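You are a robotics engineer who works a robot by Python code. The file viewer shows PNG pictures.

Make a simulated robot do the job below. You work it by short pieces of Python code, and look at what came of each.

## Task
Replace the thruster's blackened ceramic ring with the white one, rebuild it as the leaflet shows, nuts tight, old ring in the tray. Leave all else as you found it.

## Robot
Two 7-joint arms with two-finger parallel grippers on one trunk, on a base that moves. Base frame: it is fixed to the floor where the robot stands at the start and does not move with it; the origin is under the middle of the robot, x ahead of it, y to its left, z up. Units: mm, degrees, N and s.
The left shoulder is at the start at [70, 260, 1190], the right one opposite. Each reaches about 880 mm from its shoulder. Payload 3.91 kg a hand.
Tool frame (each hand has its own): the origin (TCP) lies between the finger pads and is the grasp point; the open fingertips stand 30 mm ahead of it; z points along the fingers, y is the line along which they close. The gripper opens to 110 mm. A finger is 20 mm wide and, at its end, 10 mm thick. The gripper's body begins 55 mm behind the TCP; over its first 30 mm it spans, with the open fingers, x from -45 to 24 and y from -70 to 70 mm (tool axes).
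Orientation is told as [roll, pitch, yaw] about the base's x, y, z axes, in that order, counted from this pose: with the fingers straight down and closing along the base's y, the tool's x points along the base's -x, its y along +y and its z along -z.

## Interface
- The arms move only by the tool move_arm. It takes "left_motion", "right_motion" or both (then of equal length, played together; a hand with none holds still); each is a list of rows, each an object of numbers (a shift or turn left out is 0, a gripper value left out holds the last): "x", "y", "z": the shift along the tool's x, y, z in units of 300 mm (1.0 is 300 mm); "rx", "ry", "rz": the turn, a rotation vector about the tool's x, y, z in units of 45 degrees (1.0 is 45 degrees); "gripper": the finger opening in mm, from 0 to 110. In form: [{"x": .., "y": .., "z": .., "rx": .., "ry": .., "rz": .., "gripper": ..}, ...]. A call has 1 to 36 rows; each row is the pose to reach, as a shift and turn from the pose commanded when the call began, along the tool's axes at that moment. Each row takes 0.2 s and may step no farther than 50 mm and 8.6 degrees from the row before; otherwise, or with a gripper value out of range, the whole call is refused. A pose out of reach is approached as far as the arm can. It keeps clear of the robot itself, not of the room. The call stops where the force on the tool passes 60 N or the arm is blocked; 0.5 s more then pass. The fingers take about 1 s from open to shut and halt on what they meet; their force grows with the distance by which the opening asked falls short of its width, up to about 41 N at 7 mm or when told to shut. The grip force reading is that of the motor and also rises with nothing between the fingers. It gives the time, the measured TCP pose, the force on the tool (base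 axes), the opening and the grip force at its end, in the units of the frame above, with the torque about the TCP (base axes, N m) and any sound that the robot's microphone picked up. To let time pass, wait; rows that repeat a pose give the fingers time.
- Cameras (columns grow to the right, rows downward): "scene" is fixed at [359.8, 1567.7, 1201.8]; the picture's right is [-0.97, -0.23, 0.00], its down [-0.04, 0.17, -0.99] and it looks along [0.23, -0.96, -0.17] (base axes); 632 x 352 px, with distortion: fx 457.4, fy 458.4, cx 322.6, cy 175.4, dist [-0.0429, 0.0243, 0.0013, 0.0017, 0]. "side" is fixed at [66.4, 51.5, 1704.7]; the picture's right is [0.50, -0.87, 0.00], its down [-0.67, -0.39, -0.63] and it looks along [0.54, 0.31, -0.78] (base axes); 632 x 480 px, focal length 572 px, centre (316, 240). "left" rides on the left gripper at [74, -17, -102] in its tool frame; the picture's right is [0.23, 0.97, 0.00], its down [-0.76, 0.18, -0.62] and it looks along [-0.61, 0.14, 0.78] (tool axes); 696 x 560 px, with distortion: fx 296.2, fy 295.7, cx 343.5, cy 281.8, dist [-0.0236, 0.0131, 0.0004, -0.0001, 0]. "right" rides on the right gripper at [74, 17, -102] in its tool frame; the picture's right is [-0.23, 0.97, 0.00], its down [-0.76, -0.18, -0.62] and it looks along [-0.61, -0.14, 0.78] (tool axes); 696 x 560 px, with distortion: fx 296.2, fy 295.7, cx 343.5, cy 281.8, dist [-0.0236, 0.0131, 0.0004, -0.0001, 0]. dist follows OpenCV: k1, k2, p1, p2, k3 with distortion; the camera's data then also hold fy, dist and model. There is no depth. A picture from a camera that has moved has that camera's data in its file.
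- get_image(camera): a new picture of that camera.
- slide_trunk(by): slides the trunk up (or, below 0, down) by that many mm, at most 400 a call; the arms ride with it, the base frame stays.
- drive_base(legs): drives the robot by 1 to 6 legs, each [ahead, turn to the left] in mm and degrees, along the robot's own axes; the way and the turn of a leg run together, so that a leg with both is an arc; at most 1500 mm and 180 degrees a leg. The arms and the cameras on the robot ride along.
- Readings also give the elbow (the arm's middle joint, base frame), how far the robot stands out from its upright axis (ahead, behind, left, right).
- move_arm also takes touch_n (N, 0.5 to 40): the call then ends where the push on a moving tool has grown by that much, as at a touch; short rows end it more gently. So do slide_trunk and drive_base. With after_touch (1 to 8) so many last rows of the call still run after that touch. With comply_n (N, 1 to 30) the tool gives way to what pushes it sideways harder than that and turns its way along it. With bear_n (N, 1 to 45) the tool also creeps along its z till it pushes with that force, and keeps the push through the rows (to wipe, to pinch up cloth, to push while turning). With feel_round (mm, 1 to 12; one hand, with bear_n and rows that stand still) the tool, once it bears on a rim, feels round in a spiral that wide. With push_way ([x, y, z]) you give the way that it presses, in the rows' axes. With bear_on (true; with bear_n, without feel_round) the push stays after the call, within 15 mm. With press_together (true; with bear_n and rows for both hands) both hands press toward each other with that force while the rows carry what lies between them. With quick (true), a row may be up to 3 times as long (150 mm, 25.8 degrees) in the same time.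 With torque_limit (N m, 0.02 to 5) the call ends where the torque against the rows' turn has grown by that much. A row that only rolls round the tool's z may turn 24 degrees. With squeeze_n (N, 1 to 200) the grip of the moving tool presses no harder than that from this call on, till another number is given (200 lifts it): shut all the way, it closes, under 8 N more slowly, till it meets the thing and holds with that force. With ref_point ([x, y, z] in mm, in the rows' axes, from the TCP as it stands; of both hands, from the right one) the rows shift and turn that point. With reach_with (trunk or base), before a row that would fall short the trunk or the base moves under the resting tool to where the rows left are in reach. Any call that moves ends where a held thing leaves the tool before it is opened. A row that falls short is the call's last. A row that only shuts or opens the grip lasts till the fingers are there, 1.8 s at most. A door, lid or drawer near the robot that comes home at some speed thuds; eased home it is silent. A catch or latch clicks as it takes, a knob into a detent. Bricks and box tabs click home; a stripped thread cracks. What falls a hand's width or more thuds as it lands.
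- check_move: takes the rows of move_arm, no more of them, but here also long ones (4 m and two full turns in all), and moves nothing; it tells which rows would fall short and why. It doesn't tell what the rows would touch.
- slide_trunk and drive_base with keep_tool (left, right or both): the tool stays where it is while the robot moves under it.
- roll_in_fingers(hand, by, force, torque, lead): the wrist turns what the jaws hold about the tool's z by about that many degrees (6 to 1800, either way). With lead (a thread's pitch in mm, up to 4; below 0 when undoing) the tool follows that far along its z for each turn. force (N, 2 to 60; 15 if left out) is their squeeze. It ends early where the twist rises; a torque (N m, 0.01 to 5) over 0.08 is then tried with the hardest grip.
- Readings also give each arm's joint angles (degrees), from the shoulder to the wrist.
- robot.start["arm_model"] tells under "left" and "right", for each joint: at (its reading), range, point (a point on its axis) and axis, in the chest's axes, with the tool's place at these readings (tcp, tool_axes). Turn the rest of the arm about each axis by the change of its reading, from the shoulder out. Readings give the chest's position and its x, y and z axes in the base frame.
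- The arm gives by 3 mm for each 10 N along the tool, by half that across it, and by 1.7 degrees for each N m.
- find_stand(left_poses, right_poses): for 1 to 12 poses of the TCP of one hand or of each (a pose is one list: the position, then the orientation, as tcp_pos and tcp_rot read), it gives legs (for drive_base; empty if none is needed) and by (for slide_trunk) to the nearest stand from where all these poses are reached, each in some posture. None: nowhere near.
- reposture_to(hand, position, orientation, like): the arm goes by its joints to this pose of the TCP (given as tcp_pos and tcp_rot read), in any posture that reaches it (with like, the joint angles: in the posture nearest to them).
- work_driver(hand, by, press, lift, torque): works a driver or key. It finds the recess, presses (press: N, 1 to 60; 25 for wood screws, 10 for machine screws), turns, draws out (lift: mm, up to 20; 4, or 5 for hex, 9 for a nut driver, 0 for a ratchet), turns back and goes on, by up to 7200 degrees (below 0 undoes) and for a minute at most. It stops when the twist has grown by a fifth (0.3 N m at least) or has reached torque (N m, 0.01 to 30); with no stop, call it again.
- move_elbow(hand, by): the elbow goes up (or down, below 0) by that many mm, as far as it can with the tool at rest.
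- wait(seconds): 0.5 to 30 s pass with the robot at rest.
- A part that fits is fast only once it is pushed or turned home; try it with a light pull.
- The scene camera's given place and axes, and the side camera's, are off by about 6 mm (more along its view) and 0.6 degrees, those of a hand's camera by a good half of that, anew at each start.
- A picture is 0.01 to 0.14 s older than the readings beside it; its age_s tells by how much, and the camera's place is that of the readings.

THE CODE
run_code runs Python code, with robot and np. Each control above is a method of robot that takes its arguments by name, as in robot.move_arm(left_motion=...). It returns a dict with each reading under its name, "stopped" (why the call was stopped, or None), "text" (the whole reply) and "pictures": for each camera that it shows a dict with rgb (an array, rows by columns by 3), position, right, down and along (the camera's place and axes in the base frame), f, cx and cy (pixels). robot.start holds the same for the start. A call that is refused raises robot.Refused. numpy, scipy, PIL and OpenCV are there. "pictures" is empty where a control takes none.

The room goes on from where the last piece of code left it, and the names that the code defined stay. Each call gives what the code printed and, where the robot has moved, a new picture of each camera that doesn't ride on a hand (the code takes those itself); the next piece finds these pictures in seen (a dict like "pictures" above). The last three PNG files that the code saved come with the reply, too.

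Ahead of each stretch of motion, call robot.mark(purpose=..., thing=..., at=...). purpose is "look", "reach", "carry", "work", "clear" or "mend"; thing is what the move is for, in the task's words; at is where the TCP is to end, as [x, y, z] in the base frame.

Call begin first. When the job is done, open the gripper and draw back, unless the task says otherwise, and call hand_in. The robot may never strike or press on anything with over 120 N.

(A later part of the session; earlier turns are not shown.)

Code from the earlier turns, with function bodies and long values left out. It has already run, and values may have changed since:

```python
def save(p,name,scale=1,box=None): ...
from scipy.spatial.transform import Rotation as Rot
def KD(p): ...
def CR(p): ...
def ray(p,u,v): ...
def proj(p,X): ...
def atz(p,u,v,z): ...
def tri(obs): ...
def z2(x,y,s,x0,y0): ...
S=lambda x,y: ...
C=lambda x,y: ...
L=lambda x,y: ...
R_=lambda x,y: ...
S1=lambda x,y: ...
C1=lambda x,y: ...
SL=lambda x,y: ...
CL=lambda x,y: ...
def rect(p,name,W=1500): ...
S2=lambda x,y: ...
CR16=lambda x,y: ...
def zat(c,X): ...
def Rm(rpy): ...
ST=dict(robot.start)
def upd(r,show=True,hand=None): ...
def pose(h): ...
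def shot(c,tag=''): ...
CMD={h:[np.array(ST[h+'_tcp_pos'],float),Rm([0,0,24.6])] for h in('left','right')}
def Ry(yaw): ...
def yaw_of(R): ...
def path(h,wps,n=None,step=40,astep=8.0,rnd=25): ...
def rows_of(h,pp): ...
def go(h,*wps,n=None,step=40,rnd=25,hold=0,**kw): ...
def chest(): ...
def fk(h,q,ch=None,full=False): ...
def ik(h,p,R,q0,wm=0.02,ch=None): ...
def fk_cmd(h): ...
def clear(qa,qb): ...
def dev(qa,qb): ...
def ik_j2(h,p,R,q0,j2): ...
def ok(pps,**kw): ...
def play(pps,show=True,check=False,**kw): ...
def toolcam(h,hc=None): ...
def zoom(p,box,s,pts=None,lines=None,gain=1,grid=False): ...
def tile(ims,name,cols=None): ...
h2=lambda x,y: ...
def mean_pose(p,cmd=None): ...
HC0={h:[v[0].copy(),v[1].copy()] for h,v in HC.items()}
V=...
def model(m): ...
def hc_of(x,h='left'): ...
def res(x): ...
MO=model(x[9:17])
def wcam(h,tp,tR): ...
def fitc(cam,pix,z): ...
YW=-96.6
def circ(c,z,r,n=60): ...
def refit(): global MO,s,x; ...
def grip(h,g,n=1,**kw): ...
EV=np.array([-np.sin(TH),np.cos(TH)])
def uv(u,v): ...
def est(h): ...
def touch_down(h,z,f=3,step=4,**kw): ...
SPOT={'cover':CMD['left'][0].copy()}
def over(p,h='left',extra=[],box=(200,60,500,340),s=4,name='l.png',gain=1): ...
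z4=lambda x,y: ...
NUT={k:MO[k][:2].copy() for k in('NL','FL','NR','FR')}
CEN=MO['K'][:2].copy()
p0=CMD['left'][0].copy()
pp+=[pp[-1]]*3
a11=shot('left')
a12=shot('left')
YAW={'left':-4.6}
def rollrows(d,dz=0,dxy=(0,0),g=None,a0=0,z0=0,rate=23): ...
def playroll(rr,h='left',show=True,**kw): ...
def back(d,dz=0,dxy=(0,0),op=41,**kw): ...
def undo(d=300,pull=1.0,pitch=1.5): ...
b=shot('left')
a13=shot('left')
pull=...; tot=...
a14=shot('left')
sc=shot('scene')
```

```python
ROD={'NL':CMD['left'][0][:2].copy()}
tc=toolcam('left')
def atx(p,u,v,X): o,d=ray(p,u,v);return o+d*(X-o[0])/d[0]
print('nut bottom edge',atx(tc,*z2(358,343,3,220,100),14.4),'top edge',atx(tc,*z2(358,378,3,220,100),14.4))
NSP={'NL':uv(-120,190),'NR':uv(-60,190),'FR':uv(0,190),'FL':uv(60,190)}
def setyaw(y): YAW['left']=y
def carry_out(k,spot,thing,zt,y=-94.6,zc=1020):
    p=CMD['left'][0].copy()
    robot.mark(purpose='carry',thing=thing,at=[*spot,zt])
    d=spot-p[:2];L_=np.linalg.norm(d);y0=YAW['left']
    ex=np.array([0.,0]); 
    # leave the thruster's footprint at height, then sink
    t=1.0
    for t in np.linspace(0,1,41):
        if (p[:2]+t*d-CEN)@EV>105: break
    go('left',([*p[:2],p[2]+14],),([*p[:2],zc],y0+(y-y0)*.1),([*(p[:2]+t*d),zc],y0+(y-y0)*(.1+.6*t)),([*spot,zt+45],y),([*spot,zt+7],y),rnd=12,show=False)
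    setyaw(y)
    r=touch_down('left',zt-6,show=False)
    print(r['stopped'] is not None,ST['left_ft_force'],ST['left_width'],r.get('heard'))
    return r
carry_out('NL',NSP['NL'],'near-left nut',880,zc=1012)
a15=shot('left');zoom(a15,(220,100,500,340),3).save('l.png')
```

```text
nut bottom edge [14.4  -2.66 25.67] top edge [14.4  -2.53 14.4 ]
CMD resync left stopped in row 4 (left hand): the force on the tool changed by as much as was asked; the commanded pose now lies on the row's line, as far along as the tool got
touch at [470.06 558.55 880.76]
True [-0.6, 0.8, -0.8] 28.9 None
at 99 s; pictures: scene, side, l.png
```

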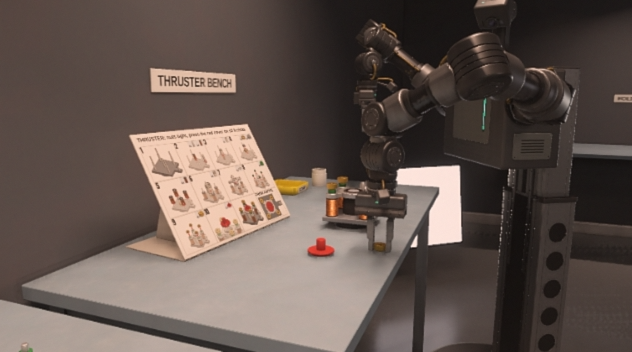

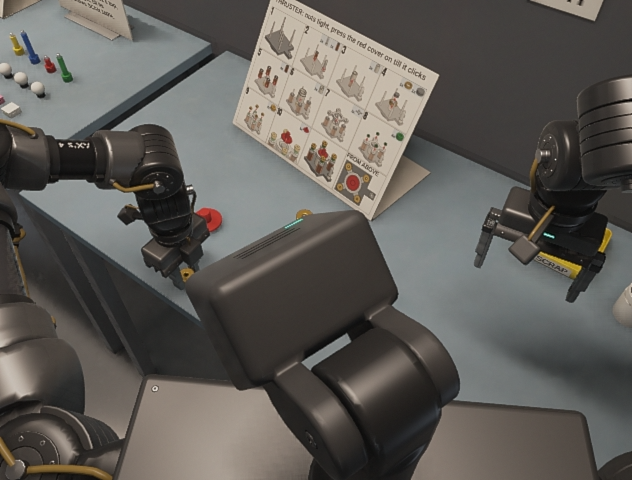

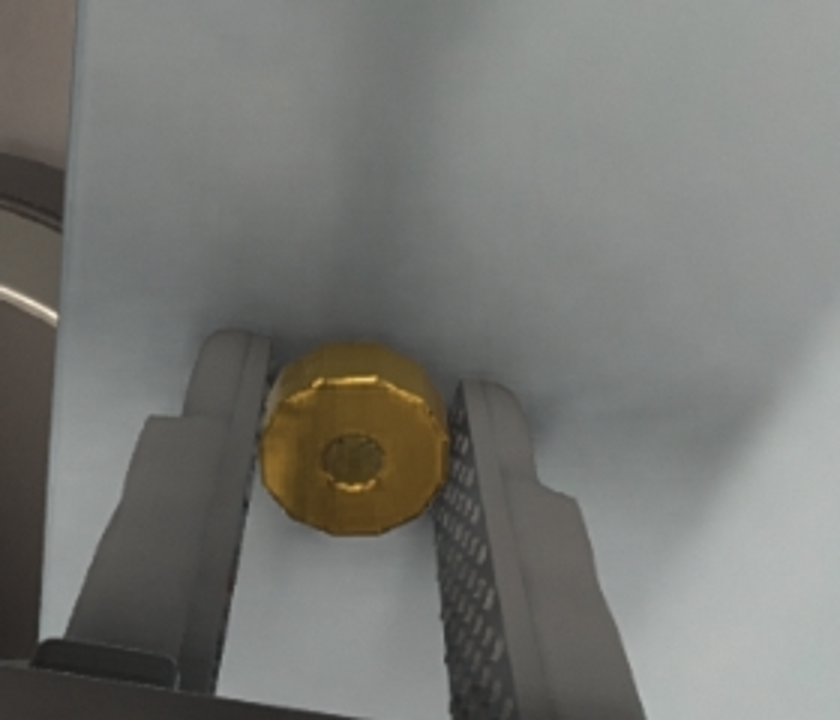

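```python
def qpath(h,wps,**kw):
    """like go, but with yaw values unwrapped and quick rows (faster turn, same travel speed)"""
    y0=YAW[h];w2=[];p0=CMD[h][0]
    for w in wps:
        y=y0 if len(w)<2 or w[1] is None else w[1];g=w[2] if len(w)>2 else None;p=np.array(w[0],float)
        m=max(1,int(np.ceil(abs(y-y0)/120)))
        for k in range(1,m+1): w2.append((p0+(p-p0)*k/m,y0+(y-y0)*k/m,g))
        y0=y;p0=p
    pp=path(h,w2,astep=22,step=kw.pop('step',40),rnd=kw.pop('rnd',12))
    r=play({h:pp},quick=True,**kw);YAW[h]=y0;return r
def to_nut(k,thing,y=-304.6,z=986.5,op=46):
    p=CMD['left'][0].copy();t=NUT[k];y0=YAW['left']
    robot.mark(purpose='clear',thing='nut',at=[*p[:2],p[2]+30])
    grip('left',op,show=False)
    robot.mark(purpose='reach',thing=thing,at=[*t,z])
    d=t-p[:2]
    for s_ in np.linspace(0,1,41):
        if (p[:2]+s_*d-CEN)@EV<115: break
    qpath('left',[([*p[:2],p[2]+35],y0),([*(p[:2]+s_*d*.8),1018],y0+(y-y0)*.4),([*t,1018],y)],show=False)
    go('left',([*t,z],),step=20,show=False)
    print(ST['left_tcp_pos'],ST['left_tcp_rot'],ST['left_joint angles'],ST['left_ft_force'])
SPOT['NL']=CMD['left'][0].copy();REFN=a14
to_nut('FL','far-left nut')
a16=shot('left')
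over(a16,extra=[circ(NUT['FL'],968,14.9)],box=(220,100,500,340))
```

```text
Traceback (most recent call last):
  File "code39", line 24, in <module>
    to_nut('FL','far-left nut')
    ~~~~~~^^^^^^^^^^^^^^^^^^^^^
  File "code39", line 20, in to_nut
    qpath('left',[([*p[:2],p[2]+35],y0),([*(p[:2]+s_*d*.8),1018],y0+(y-y0)*.4),([*t,1018],y)],show=False)
    ~~~~~^^^^^^^^^^^^^^^^^^^^^^^^^^^^^^^^^^^^^^^^^^^^^^^^^^^^^^^^^^^^^^^^^^^^^^^^^^^^^^^^^^^^^^^^^^^^^^^^
  File "code39", line 11, in qpath
    r=play({h:pp},quick=True,**kw);YAW[h]=y0;return r
  File "code24", line 7, in play
    if not c['text'].startswith('every row is in reach'): raise RuntimeError(c['text'])
                                                          ^^^^^^^^^^^^^^^^^^^^^^^^^^^^^
RuntimeError: left hand would fall short: row 11, 12, 13 (row 11: joint 5, 7 at its end (1 is at the shoulder); short by 3.0 mm and 37.0 degrees; another posture of the arm reaches the last pose; with reach_with the robot looks for a place from which the rows are in reach)
at 99 s; pictures: scene, side
```

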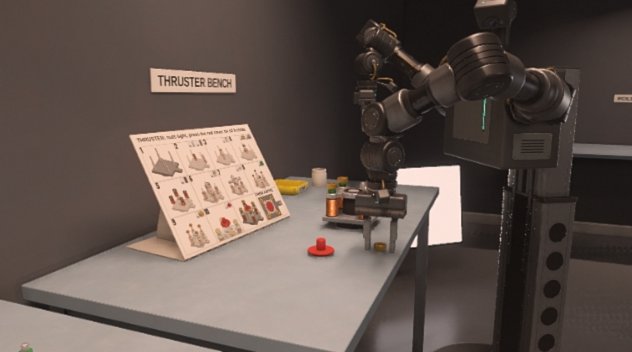

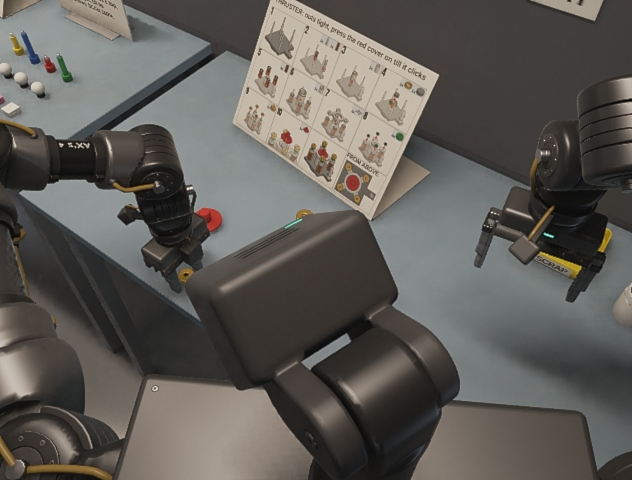

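```python
def rows_of(h,pp):
    p0,Rr=CMD[h]; rows=[];prev=np.zeros(3)
    for p,R,g in pp:
        d=Rr.T@(p-p0)/300; rv=np.degrees(Rot.from_matrix(Rr.T@R).as_rotvec());n=np.linalg.norm(rv)
        if n>1e-6: rv=min([rv,rv*(n-360)/n,rv*(n+360)/n],key=lambda v:np.linalg.norm(v-prev))
        prev=rv;rv=rv/45
        row=dict(x=float(d[0]),y=float(d[1]),z=float(d[2]),rx=float(rv[0]),ry=float(rv[1]),rz=float(rv[2]))
        if g is not None: row['gripper']=float(g)
        rows.append(row)
    return rows
def to_nut(k,thing,y=-304.6,z=986.5,op=46):
    p=CMD['left'][0].copy();t=NUT[k];y0=YAW['left']
    if ST['left_width']<op-4:
        robot.mark(purpose='clear',thing='nut',at=[*p[:2],p[2]+30])
        grip('left',op,show=False)
    robot.mark(purpose='reach',thing=thing,at=[*t,z])
    d=t-p[:2]
    for s_ in np.linspace(0,1,41):
        if (p[:2]+s_*d-CEN)@EV<115: break
    qpath('left',[([*p[:2],p[2]+35],y0),([*(p[:2]+s_*d*.8),1018],y0+(y-y0)*.4),([*t,1018],y),([*t,1016],y)],show=False)
    go('left',([*t,z],),step=20,show=False)
    print(ST['left_tcp_pos'],ST['left_tcp_rot'],ST['left_joint angles'],ST['left_ft_force'])
to_nut('FL','far-left nut',y=-294.6)
a16=shot('left')
over(a16,extra=[circ(NUT['FL'],968,14.9)],box=(220,100,500,340))
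```

```text
[619.3, 397.9, 985.6] [0.3, -0.2, 65.5] [117.1, 3.6, -130.1, 84.6, -54.6, 30.1, -148.2] [-0.4, -0.2, 0.1]
at 103 s; pictures: scene, side, l.png
```

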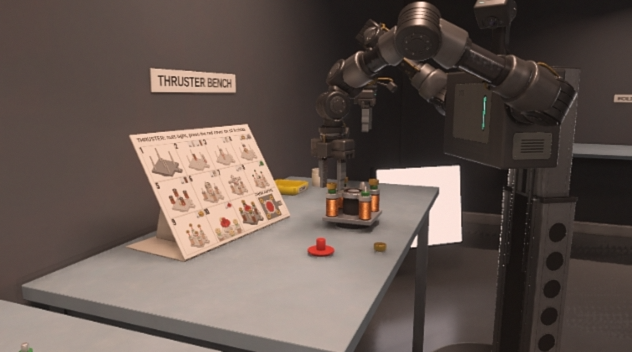

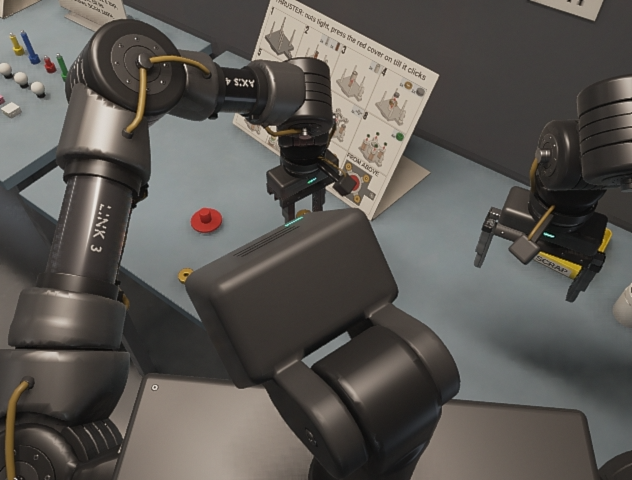

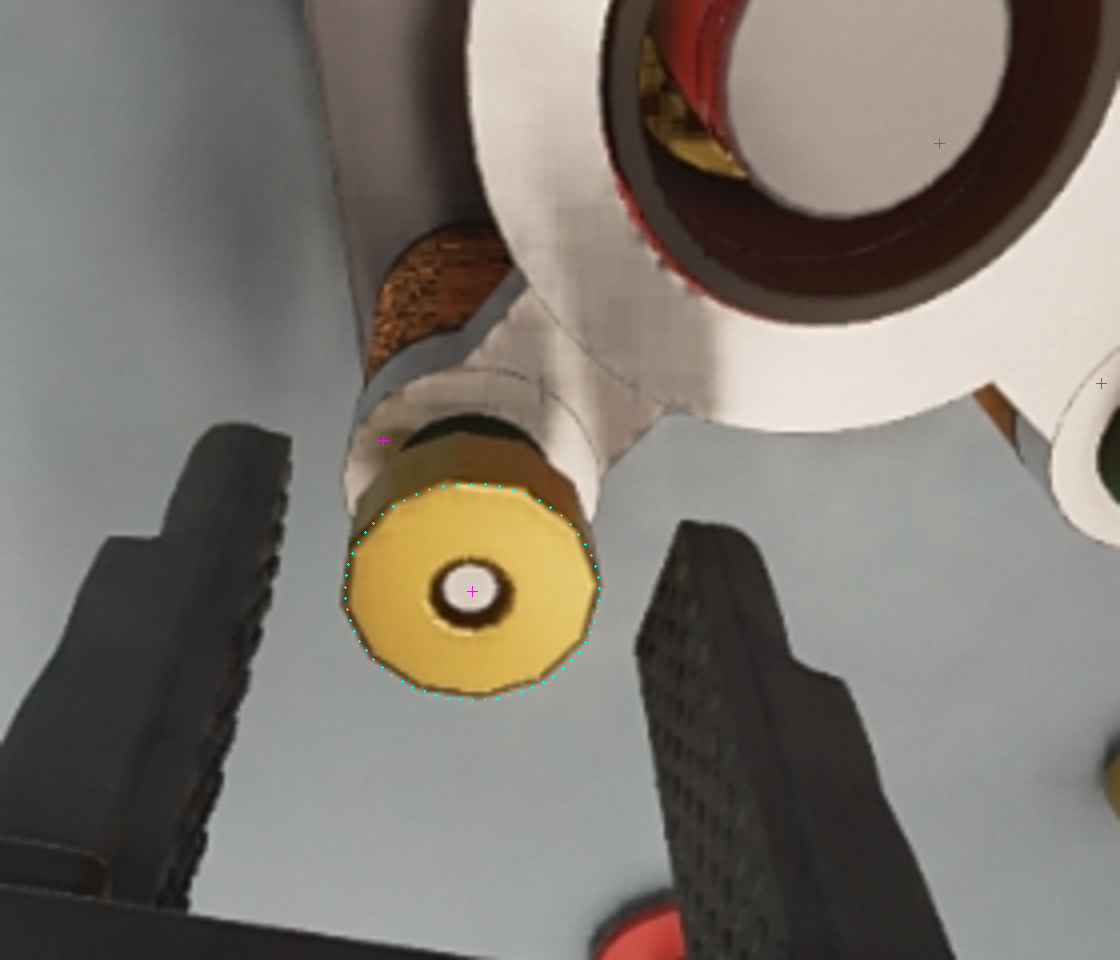

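```python
def recenter(r):
    """shift along the closing line that takes the side force off"""
    F=np.array(r['left_mean force']);ey=CMD['left'][1][:,1];return (F@ey)*0.13*ey[:2]
def unscrew(k,thing,probe=False,n=5):
    robot.mark(purpose='work',thing=thing,at=[*NUT[k],CMD['left'][0][2]+8])
    r=playroll([(0,np.zeros(3),0)]*4);c=recenter(r);d0=0
    if probe:
        playroll([(1,np.zeros(3),None),(2,np.zeros(3),None),(2,np.zeros(3),None)]);d0=2
    for i in range(n):
        last=i==n-1
        d=300-(d0 if i==0 else 0)
        rr=rollrows(d,d/360*1.5+(2.0 if last else 0),dxy=c);rr+=[rr[-1]]*(3 if last else 0)
        r=playroll(rr);c=(0,0)
        if not last:
            r=back(-300);c=recenter(r)*.5
    tries=0
    while r['left_mean force'][2]<-2.0 and tries<2:
        print('still on');back(-120,dz=-2.0);r=undo(120,pull=2.0);tries+=1
    ROD[k]=CMD['left'][0][:2].copy()
    return r['left_mean force'][2]>-2.0
free=unscrew('FL','far-left nut',probe=True);print(free)
a17=shot('left');zoom(a17,(220,100,500,340),3).save('l.png')
```

```text
t 104.2 yaw -294.6 cmd [619.71 397.04 986.5 ] est [620.58 398.26 987.31] rot [0.1, -0.2, 65.7] F [2.09, -0.72, 0.04] T [0.14, -0.02, 0.05] w 28.4 J [117.1, 3.8, -130.0, 84.7, -54.5, 29.9, -148.2] 
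t 104.9 yaw -292.6 cmd [619.71 397.04 986.5 ] est [620.17 397.89 986.93] rot [0.0, -0.4, 67.1] F [2.0, 1.8, 0.5] T [-0.03, 0.01, -0.14] w 28.4 J [116.9, 3.8, -129.7, 84.7, -54.8, 29.7, -146.7] 
t 108.2 yaw 5.4 cmd [619.97 396.92 987.74] est [620.59 397.81 987.74] rot [0.1, -0.1, 5.8] F [2.2, -0.3, -0.1] T [-0.04, 0.01, -0.05] w 28.3 J [110.2, 7.1, -115.7, 81.0, -70.4, 23.1, 144.6] 
t 112.7 yaw -294.6 cmd [619.97 396.92 987.74] est [619.45 395.83 986.61] rot [-0.1, -0.3, 65.5] F [-1.9, -0.83, -0.23] T [-0.01, 0.0, -0.02] w 28.3 J [118.0, 3.3, -131.4, 85.4, -52.5, 30.5, -147.0] 
t 116.0 yaw 5.4 cmd [619.89 396.96 988.99] est [618.79 397.07 988.  ] rot [0.1, 0.2, 5.5] F [-2.9, -0.3, -2.1] T [-0.11, 0.21, 0.01] w 28.3 J [109.7, 7.4, -114.0, 80.6, -72.3, 22.8, 143.5] 
t 120.5 yaw -294.6 cmd [619.89 396.96 988.99] est [619.48 396.96 988.18] rot [-0.2, -0.3, 65.4] F [-1.75, -0.2, 0.28] T [0.05, 0.03, -0.05] w 28.3 J [117.2, 4.0, -129.5, 84.9, -54.8, 29.8, -148.5] 
t 124.1 yaw 5.4 cmd [619.8  397.   990.24] est [619.76 397.22 989.94] rot [0.1, 0.1, 5.5] F [0.0, -0.2, -1.4] T [-0.08, 0.13, 0.03] w 28.3 J [110.3, 7.2, -115.2, 81.0, -71.0, 23.3, 144.1] 
t 129.2 yaw -294.6 cmd [619.8  397.   990.24] est [620.23 397.73 990.59] rot [0.1, -0.3, 65.4] F [0.44, 0.43, 0.35] T [-0.03, 0.1, -0.02] w 28.3 J [118.2, 3.3, -131.1, 85.0, -53.2, 31.1, -147.5] 
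t 132.5 yaw 5.4 cmd [619.81 396.99 991.49] est [619.87 396.8  992.08] rot [0.3, 0.1, 5.5] F [0.5, 0.3, 3.0] T [0.0, 0.02, -0.04] w 28.3 J [110.4, 7.2, -114.8, 80.8, -71.6, 23.2, 143.8] 
t 137.0 yaw -294.6 cmd [619.81 396.99 991.49] est [619.59 397.22 991.66] rot [-0.3, -0.3, 65.7] F [1.98, 0.76, 0.29] T [-0.01, -0.07, -0.02] w 28.3 J [118.1, 3.7, -130.5, 85.3, -53.5, 30.4, -147.4] 
t 140.5 yaw 5.4 cmd [619.9  396.95 994.74] est [619.4  397.11 993.65] rot [0.3, -0.2, 5.5] F [2.12, 0.22, -0.78] T [0.01, -0.04, 0.01] w 28.3 J [111.4, 7.2, -116.2, 81.9, -69.9, 23.8, 145.1] 
True
at 141 s; pictures: scene, side, l.png
```

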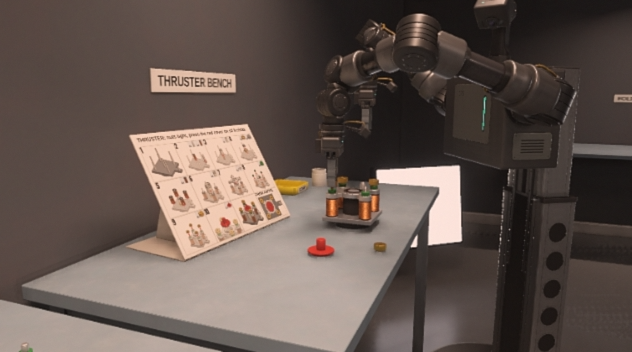

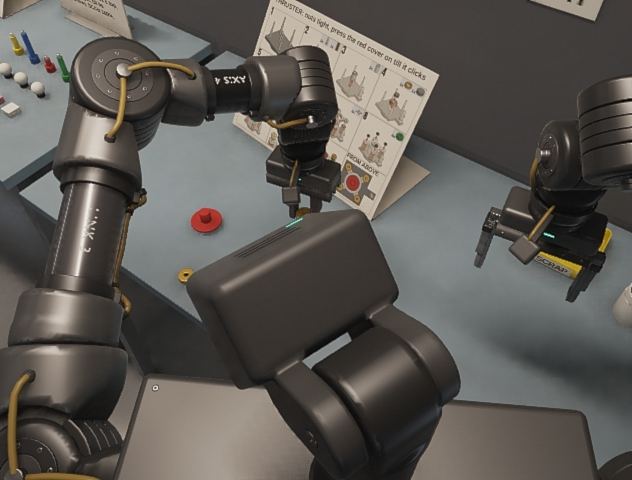

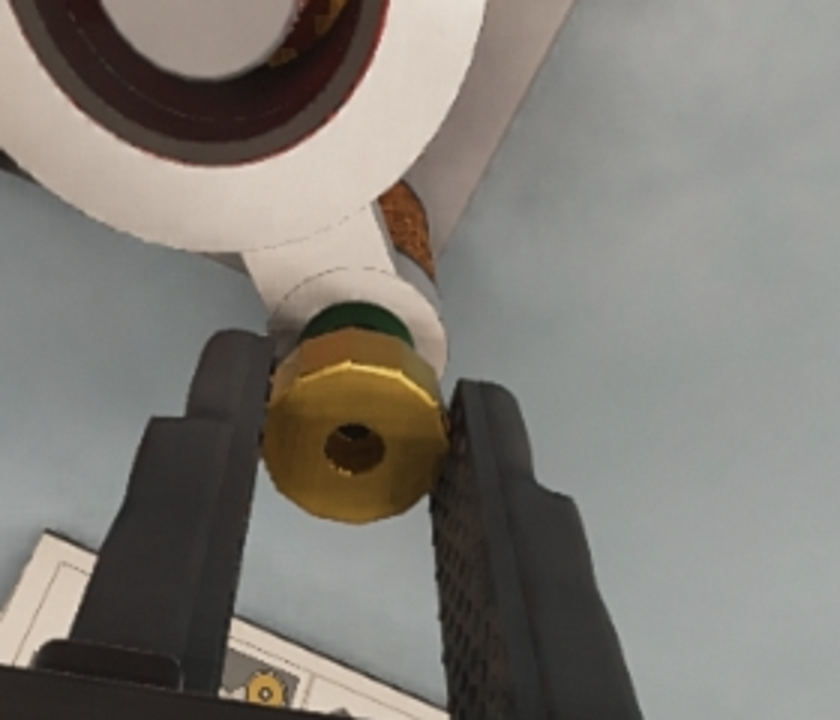

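```python
def lift_guard(dz=6,f=6):
    p0=CMD['left'][0].copy();R=CMD['left'][1]
    r=play({'left':[(p0+[0,0,dz*k/2],R,None) for k in(1,2)]},touch_n=f,show=False)
    if r['stopped']: CMD['left'][0]=np.r_[p0[:2],est('left')[2]]
    print('lift',r['stopped'],r['left_ft_force'],est('left'));return r
r=lift_guard()
a18=shot('left');zoom(a18,(220,100,500,340),3).save('l.png')
```

```text
lift None [-0.4, 0.2, -0.4] [ 619.6   396.82 1000.01]
at 141 s; pictures: scene, side, l.png
```

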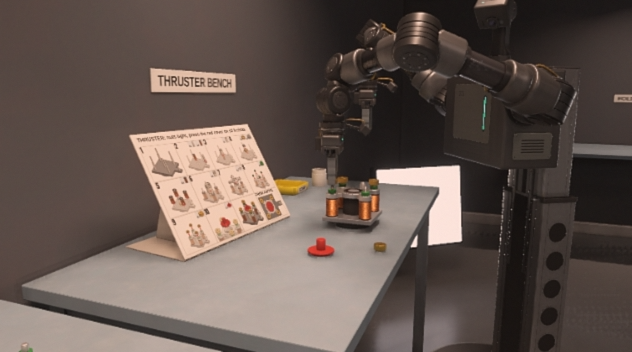

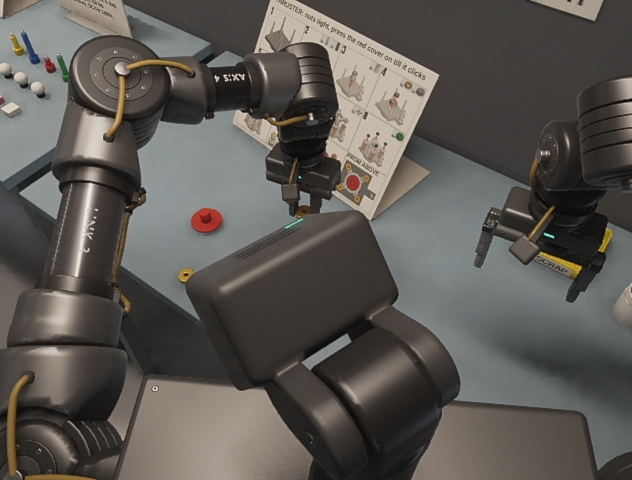

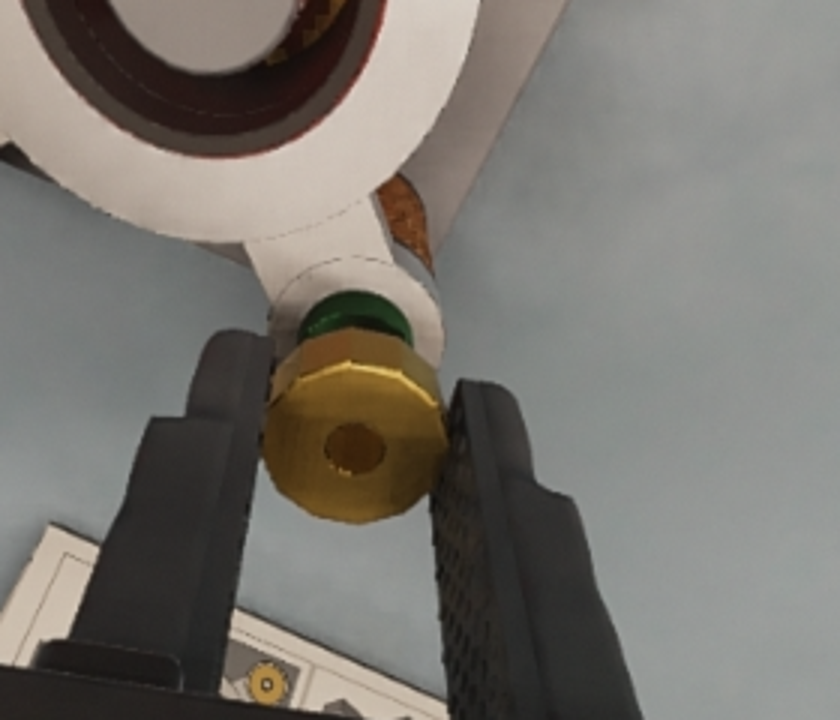

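```python
def carry_out(k,spot,thing,zt,y=None,zc=1014):
    p=CMD['left'][0].copy();y0=YAW['left'];y=y0-90 if y is None else y
    robot.mark(purpose='carry',thing=thing,at=[*spot,zt])
    d=spot-p[:2]
    for t in np.linspace(0,1,41):
        if (p[:2]+t*d-CEN)@EV>105: break
    go('left',([*p[:2],zc+3],),([*(p[:2]+t*d),zc],y0+(y-y0)*(.1+.6*t)),([*spot,zt+45],y),([*spot,zt+6],y),rnd=10,show=False)
    setyaw(y)
    r=touch_down('left',zt-6,show=False)
    print(r['stopped'] is not None,ST['left_ft_force'],ST['left_width'],r.get('heard'))
    SPOT[k]=CMD['left'][0].copy();SPOTY[k]=y
    return r
SPOTY={'NL':-94.6,'cover':YW}
carry_out('FL',NSP['FL'],'far-left nut',881)
a19=shot('left')
to_nut('FR','far-right nut',y=-304.6)
a20=shot('left')
over(a20,extra=[circ(NUT['FR'],968,14.9)],box=(220,100,500,340));zoom(a19,(220,100,500,340),2).save('l2.png')
```

```text
CMD resync left stopped in row 3 (left hand): the force on the tool changed by as much as was asked; the commanded pose now lies on the row's line, as far along as the tool got
touch at [649.48 537.34 883.13]
True [1.2, -0.1, 0.8] 28.3 None
[609.3, 304.9, 984.5] [0.3, -0.3, 55.6] [120.5, -5.5, -129.4, 89.6, -48.0, 30.6, -143.2] [-0.8, 0.1, 0.3]
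at 151 s; pictures: scene, side, l.png, l2.png
```

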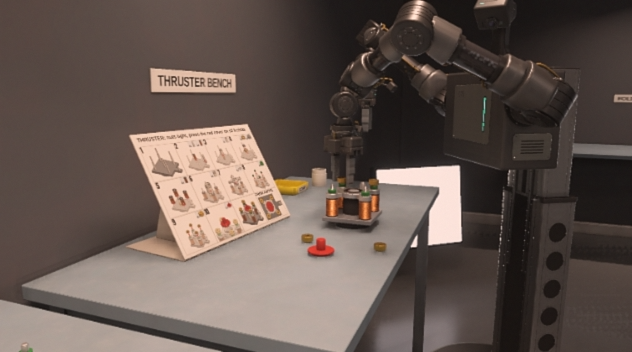

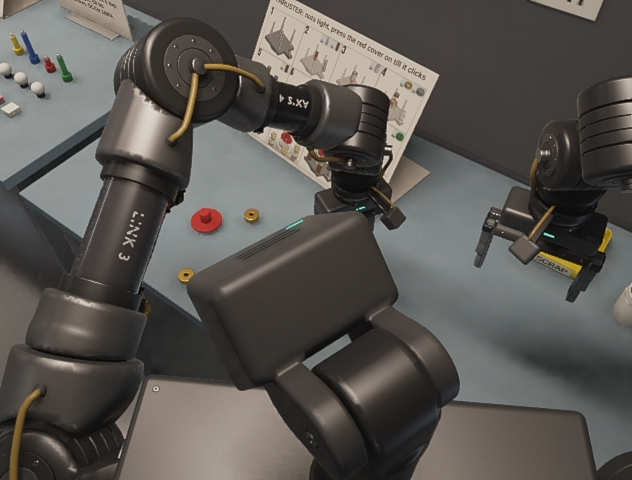

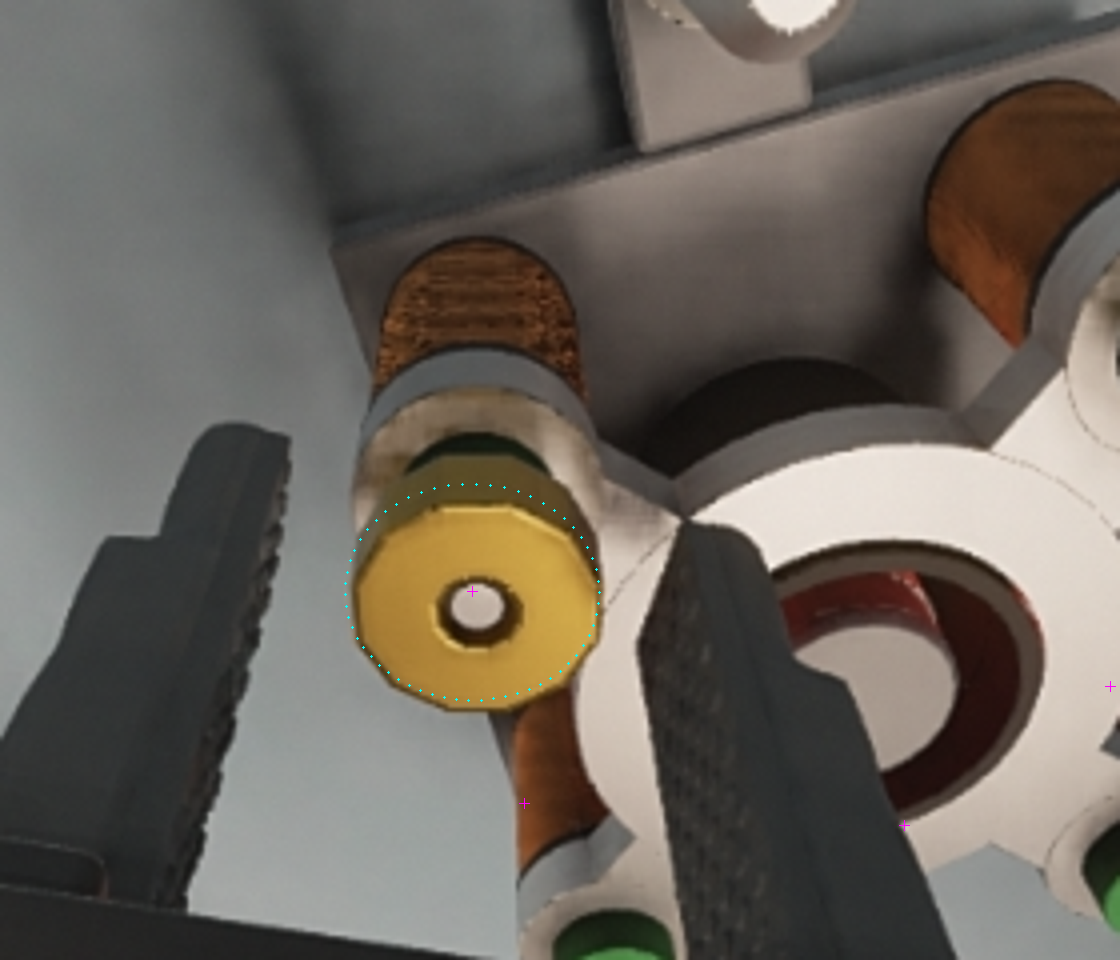

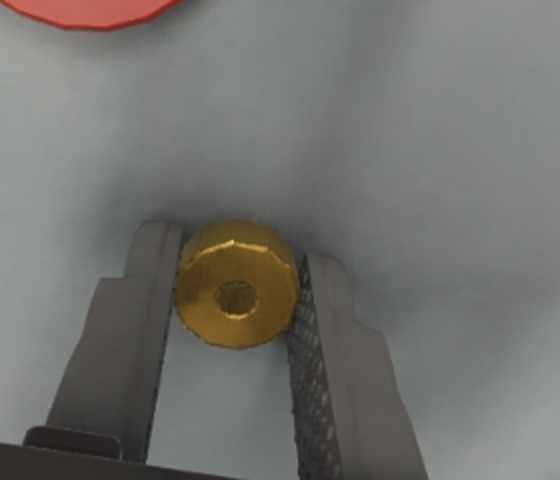

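```python
_model=model
def model(m):
    d=_model(m);cx,cy,th,s_,zt,zk,sp,zp=m;d['cFR']=np.array([cx,cy,0])+Rot.from_euler('z',th,degrees=True).as_matrix()@[sp,-sp,zp];return d
_shot=shot
def shot(c,tag=''):
    p=_shot(c,tag)
    if c in('left','right'): p['fk']=fk_cmd(c);p['cmd']=[CMD[c][0].copy(),CMD[c][1].copy()]
    return p
def mean_pose(p,cmd=None):
    h=p.get('cam','left');t,M=HC0[h];R=CR(p).T@np.linalg.svd(M)[0]@np.linalg.svd(M)[2]
    ps=[p['position']-R@t,p['tp']];Rs=[R,p['tR']]
    if 'fk' in p: ps.append(p['fk'][0]);Rs.append(p['fk'][1])
    return np.mean(ps,0),Rot.from_matrix(Rs).mean().as_matrix()
a20['fk']=fk_cmd('left')
save(a20,'l.png',2)
z4=lambda x,y:z2(x,y,4,220,100)
V.append((a16,dict(FL=z4(471,587))))
V.append((a20,dict(FR=z4(477,606),cFR=z4(331,249))))
tp,tR=refit();print('nut in tool',(MO['FR']-tp)@tR,'cmd',CMD['left'][0],a20['tp'],a20['fk'][0],a20['position']-a20['tR']@HC0['left'][0])
```

```text
[-1.01  2.67  1.62  0.03 -0.18 -0.12  2.3  10.02 29.95] [0.4  0.23 0.69 0.07 0.11 0.08 0.31 0.08 0.49]
[567.96 356.58  -6.59  46.35 966.48 972.07  66.73 877.22] [0.35 0.35 0.1  0.15 0.73 0.77 0.19 0.85]
103.82184316998305 75
pose [608.79 304.11 984.86] [ 0.32 -0.23 55.54] [ 0.09 -0.55 -0.19 -0.    0.03 -0.01]
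nut in tool [-0.78  0.61 18.38] cmd [608.99 304.71 986.5 ] [609.3 304.9 984.5] [608.94 303.84 985.32] [607.81 305.45 985.48]
at 151 s; pictures: l.png
```

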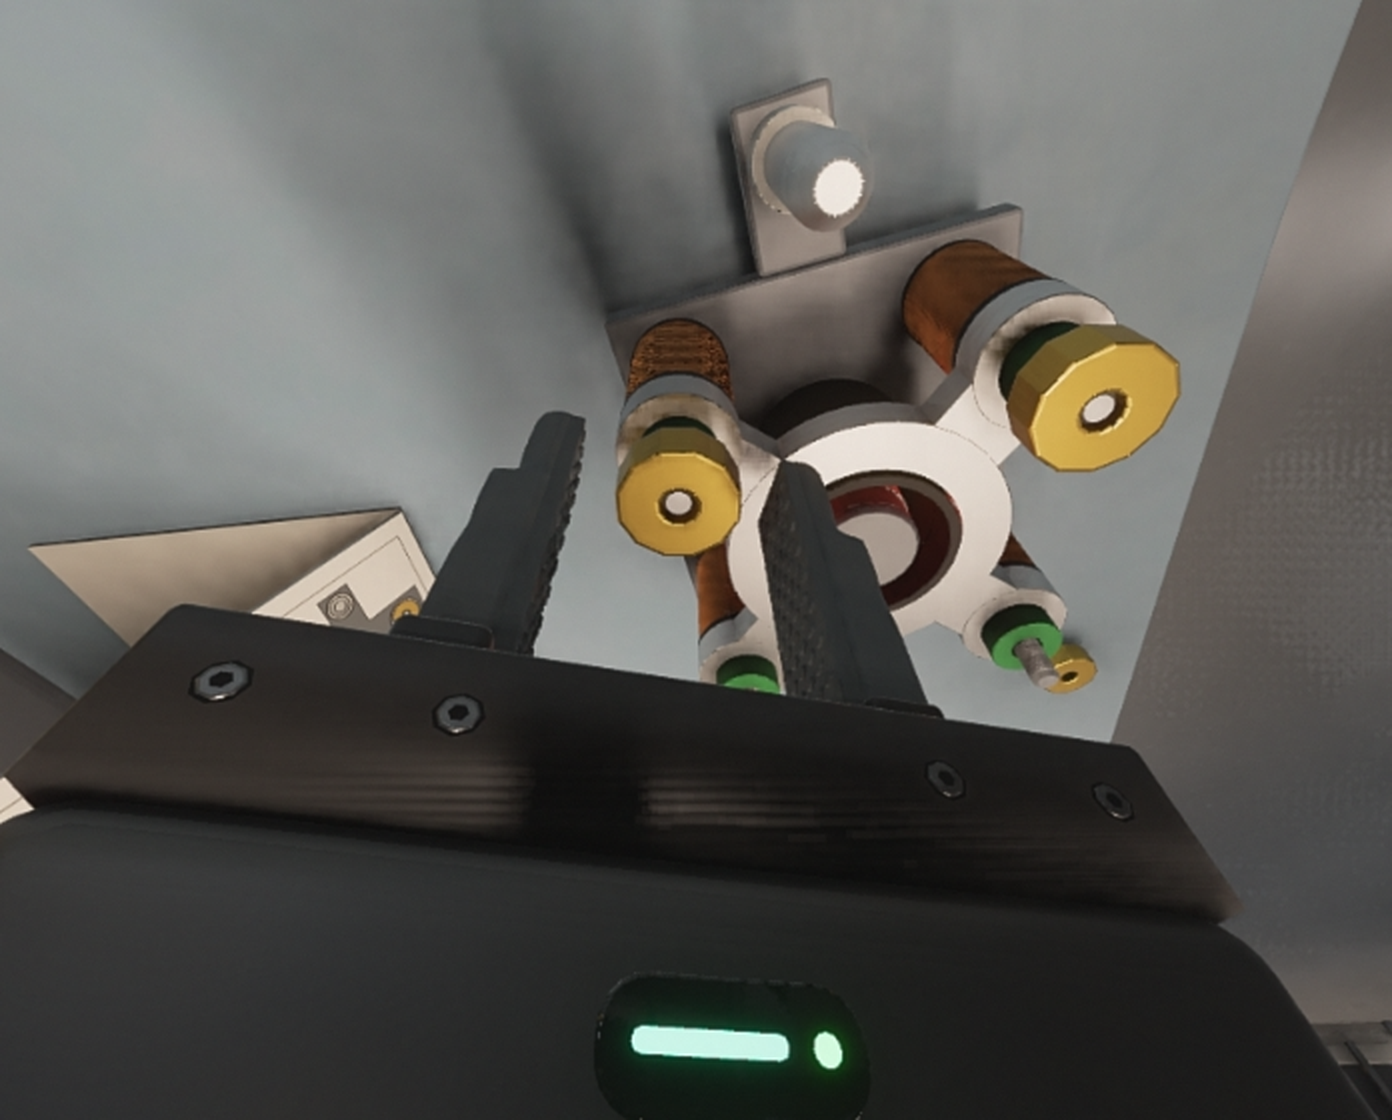

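```python
V[-1][1].update(NR=h2(1099,408),NL=h2(1046,680),cNR=h2(1022,211))
tp,tR=refit();print('nut in tool',(MO['FR']-tp)@tR)
NUT={k:MO[k][:2].copy() for k in('NL','FL','NR','FR')};CEN=MO['K'][:2].copy()
CMD['left'][0]=tp.copy()
def unscrew(k,thing,n=5,z=986):
    robot.mark(purpose='work',thing=thing,at=[*NUT[k],z+8])
    sh=np.r_[NUT[k],z]-CMD['left'][0]
    r=playroll([(0,sh,36)]+[(0,sh,0)]*3);c=recenter(r)
    for i in range(n):
        last=i==n-1
        rr=rollrows(300,1.25+(1.0 if last else 0),dxy=c)
        r=playroll(rr,show=last);c=(0,0)
        if not last:
            r=back(-300,show=False);c=recenter(r)*.5;print(r['left_mean force'],r['left_width'],end=' ')
    ROD[k]=CMD['left'][0][:2].copy()
    r=lift_guard();return r['stopped'] is None
free=unscrew('FR','far-right nut');print(free)
a21=shot('left');zoom(a21,(220,100,500,340),3).save('l.png')
```

```text
[-0.43  2.51  1.68  0.08  0.02 -0.12  2.41 10.05 29.95] [0.38 0.23 0.69 0.06 0.1  0.08 0.3  0.08 0.49]
[567.95 356.58  -6.64  46.46 966.43 972.22  66.64 878.02] [0.34 0.34 0.1  0.14 0.73 0.77 0.19 0.82]
124.4366288314492 81
pose [609.01 304.06 984.85] [ 0.35 -0.26 55.59] [ 0.31 -0.6  -0.2   0.04  0.03  0.04]
nut in tool [-0.58  0.69 18.44]
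t 152.2 yaw -304.6 cmd [608.73 305.06 986.  ] est [608.67 304.97 986.59] rot [0.3, -0.2, 55.6] F [-0.64, -0.33, 0.06] T [-0.03, 0.01, 0.06] w 28.7 J [120.7, -5.3, -129.4, 89.7, -48.0, 30.7, -143.3] 
[2.11, -0.96, 0.23] 28.7 [0.83, -0.82, 0.03] 28.6 [1.79, -1.16, 0.2] 28.6 [0.37, -0.64, 0.63] 28.6 t 188.4 yaw -4.6 cmd [609.02 304.86 993.25] est [608.44 305.66 993.26] rot [0.5, 0.3, -4.7] F [-1.2, 0.3, -0.1] T [-0.04, 0.05, 0.05] w 28.6 J [111.5, -0.6, -111.5, 85.5, -70.5, 22.9, 146.8] 
lift None [-0.2, 0.3, -0.9] [609.01 305.64 999.53]
True
at 189 s; pictures: scene, side, l.png
```

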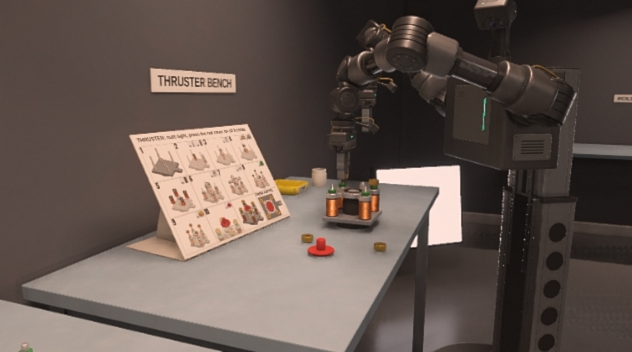

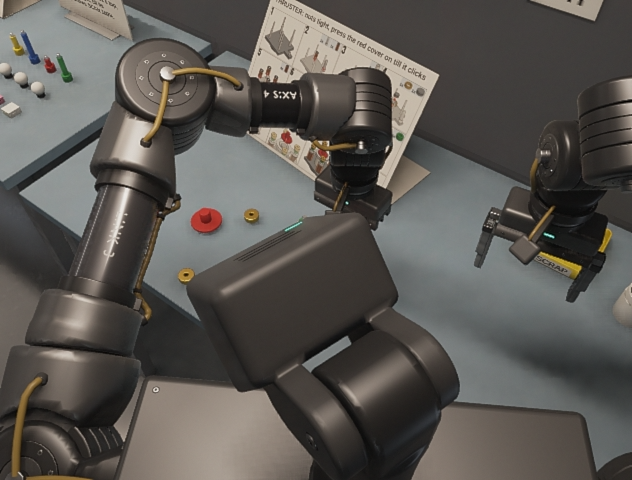

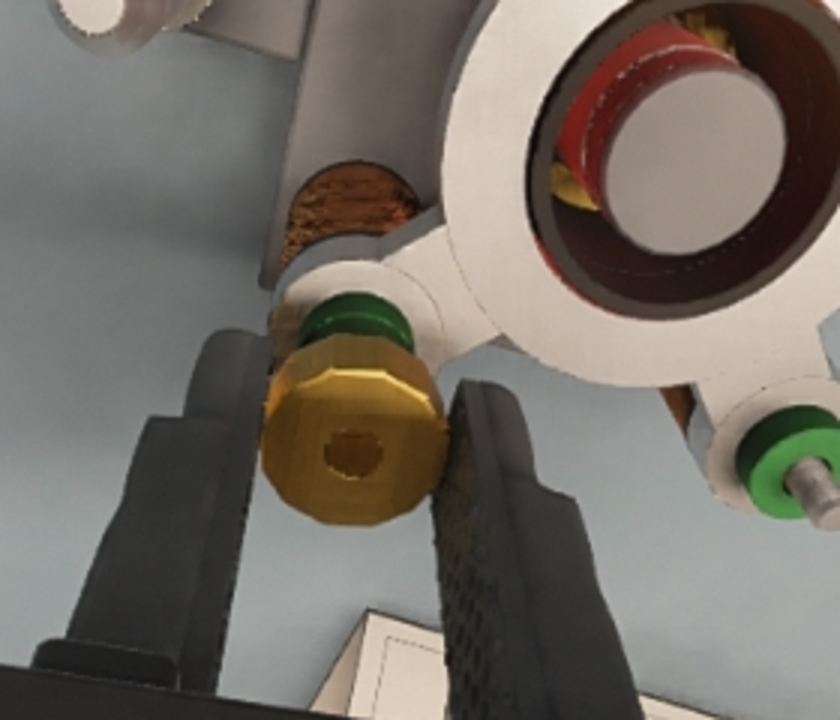

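```python
def est(h):
    p=robot.get_image(camera=h)['pictures'][h];p=dict(p);p['cam']=h;p['tp'],p['tR']=pose(h);p['fk']=fk_cmd(h)
    return mean_pose(p)[0]
carry_out('FR',NSP['FR'],'far-right nut',881)
to_nut('NR','near-right nut',y=-314.6,z=986)
a22=shot('left')
over(a22,extra=[circ(NUT['NR'],967.5,14.9)],box=(100,0,600,340),s=3)
```

```text
CMD resync left stopped in row 3 (left hand): the force on the tool changed by as much as was asked; the commanded pose now lies on the row's line, as far along as the tool got
touch at [589.97 545.85 883.86]
True [0.7, 0.6, -0.6] 28.6 None
[516.7, 316.9, 983.8] [0.4, -0.3, 45.3] [124.5, 3.2, -126.7, 113.2, -46.7, 19.7, -143.1] [-0.3, -0.3, -0.2]
at 198 s; pictures: scene, side, l.png
```

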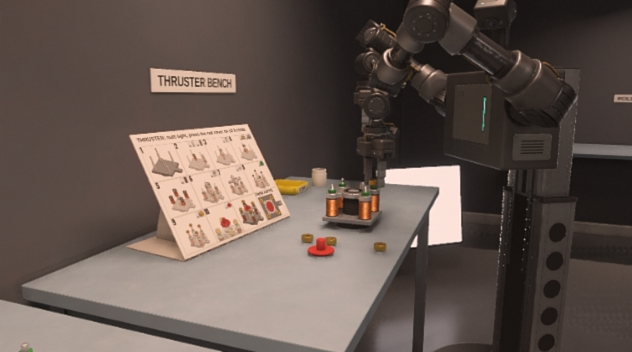

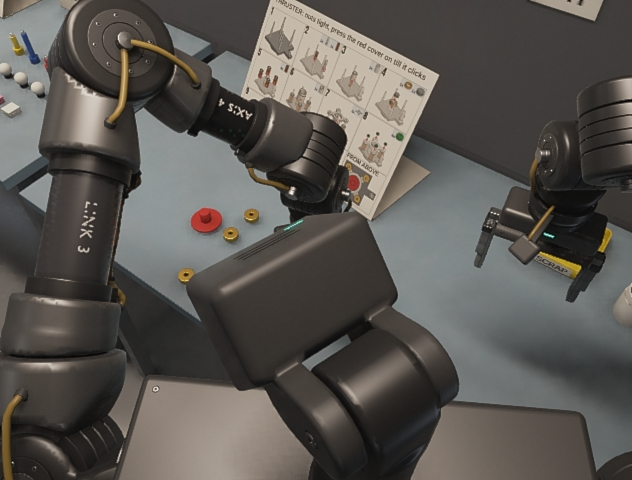

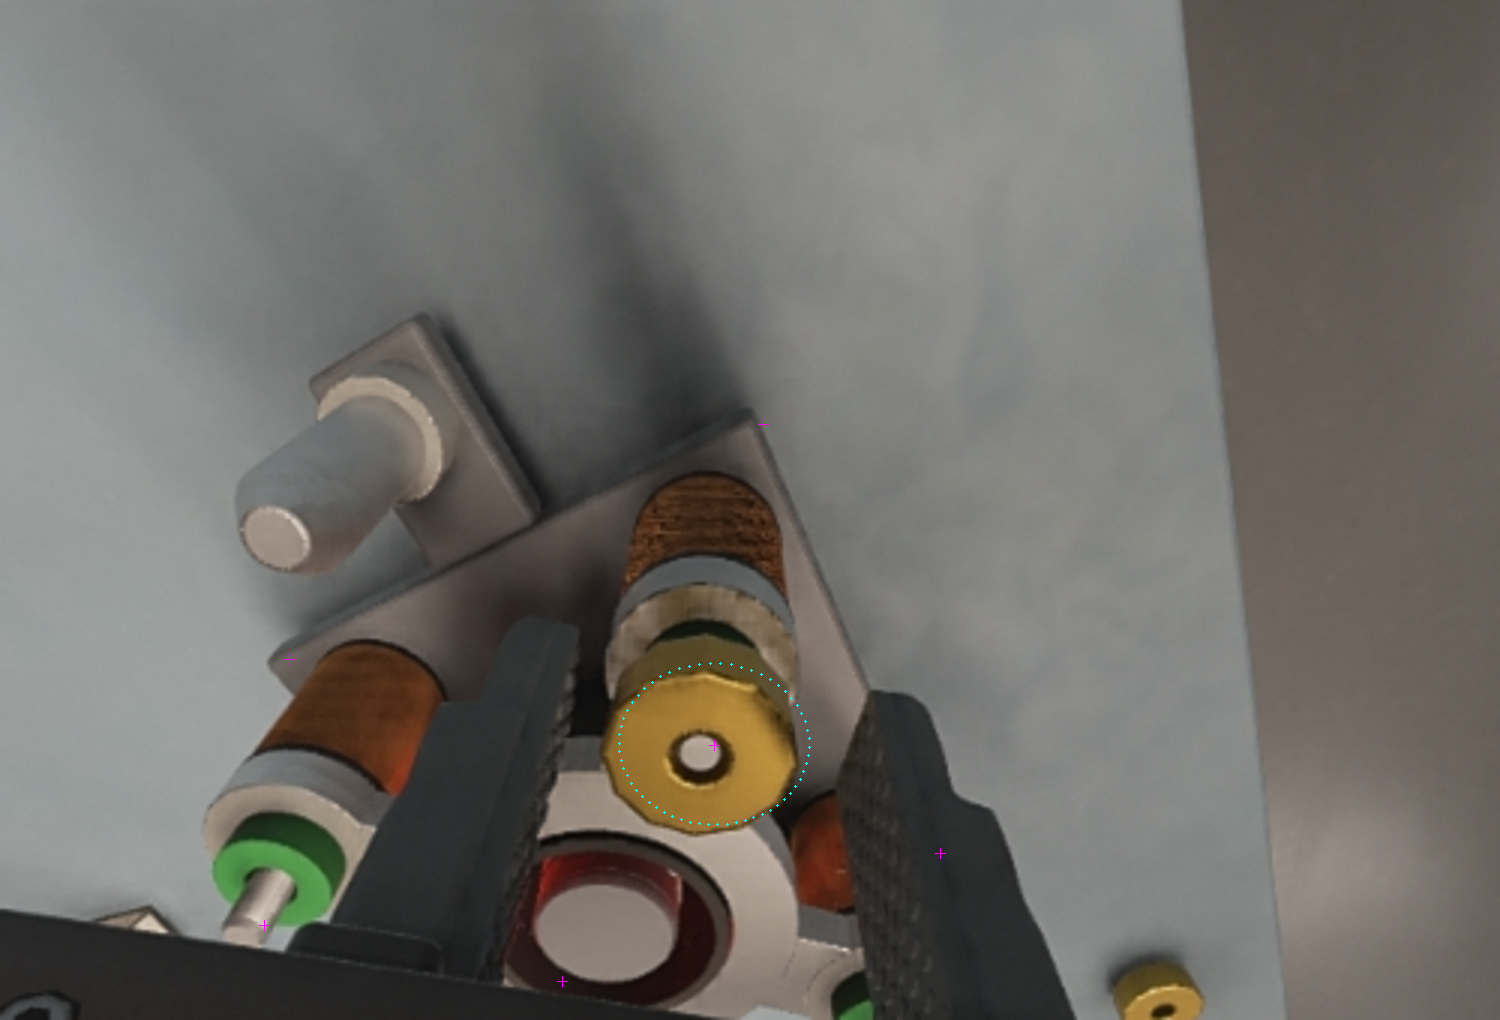

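```python
z3=lambda x,y:z2(x,y,3,100,0)
V.append((a22,dict(NR=z3(700,752),cNR=z3(753,419),cFR=z3(268,662))))
tp,tR=refit();print('nut in tool',(MO['NR']-tp)@tR,CMD['left'][0])
NUT={k:MO[k][:2].copy() for k in('NL','FL','NR','FR')};CEN=MO['K'][:2].copy()
CMD['left'][0]=tp.copy()
free=unscrew('NR','near-right nut');print(free)
a23=shot('left');zoom(a23,(220,100,500,340),3).save('l.png')
```

```text
[-0.49  2.49  1.7   0.09  0.01 -0.11  2.39 10.05 29.95] [0.37 0.22 0.69 0.06 0.09 0.08 0.3  0.08 0.49]
[567.99 356.53  -6.64  46.48 966.58 972.35  66.7  878.16] [0.32 0.31 0.09 0.13 0.7  0.75 0.18 0.79]
130.91271397097518 87
pose [515.45 317.92 982.2 ] [ 0.42 -0.21 45.36] [-0.36  0.28 -1.4   0.01  0.02  0.02]
nut in tool [ 0.91 -2.36 15.6 ] [516.43 315.8  986.  ]
t 199.8 yaw -314.6 cmd [516.45 315.74 986.  ] est [515.56 314.46 986.96] rot [0.5, -0.2, 45.3] F [-2.65, -0.58, 0.04] T [0.01, -0.01, 0.01] w 28.4 J [124.8, 2.9, -126.2, 113.0, -46.9, 20.3, -142.9] 
[-1.46, 1.81, 0.36] 28.5 [-0.34, 0.85, 0.2] 28.5 [0.09, 0.17, 0.14] 28.5 [-0.81, 0.94, 0.15] 28.5 t 236.2 yaw -14.6 cmd [516.11 316.07 993.25] est [515.33 315.08 994.43] rot [0.8, 0.0, -14.0] F [-1.4, 2.9, 0.0] T [0.13, 0.04, 0.03] w 28.5 J [113.0, 9.1, -107.1, 111.5, -70.1, 16.3, 153.2] 
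lift None [-1.6, 3.2, -2.5] [516.09 315.66 999.78]
True
at 237 s; pictures: scene, side, l.png
```

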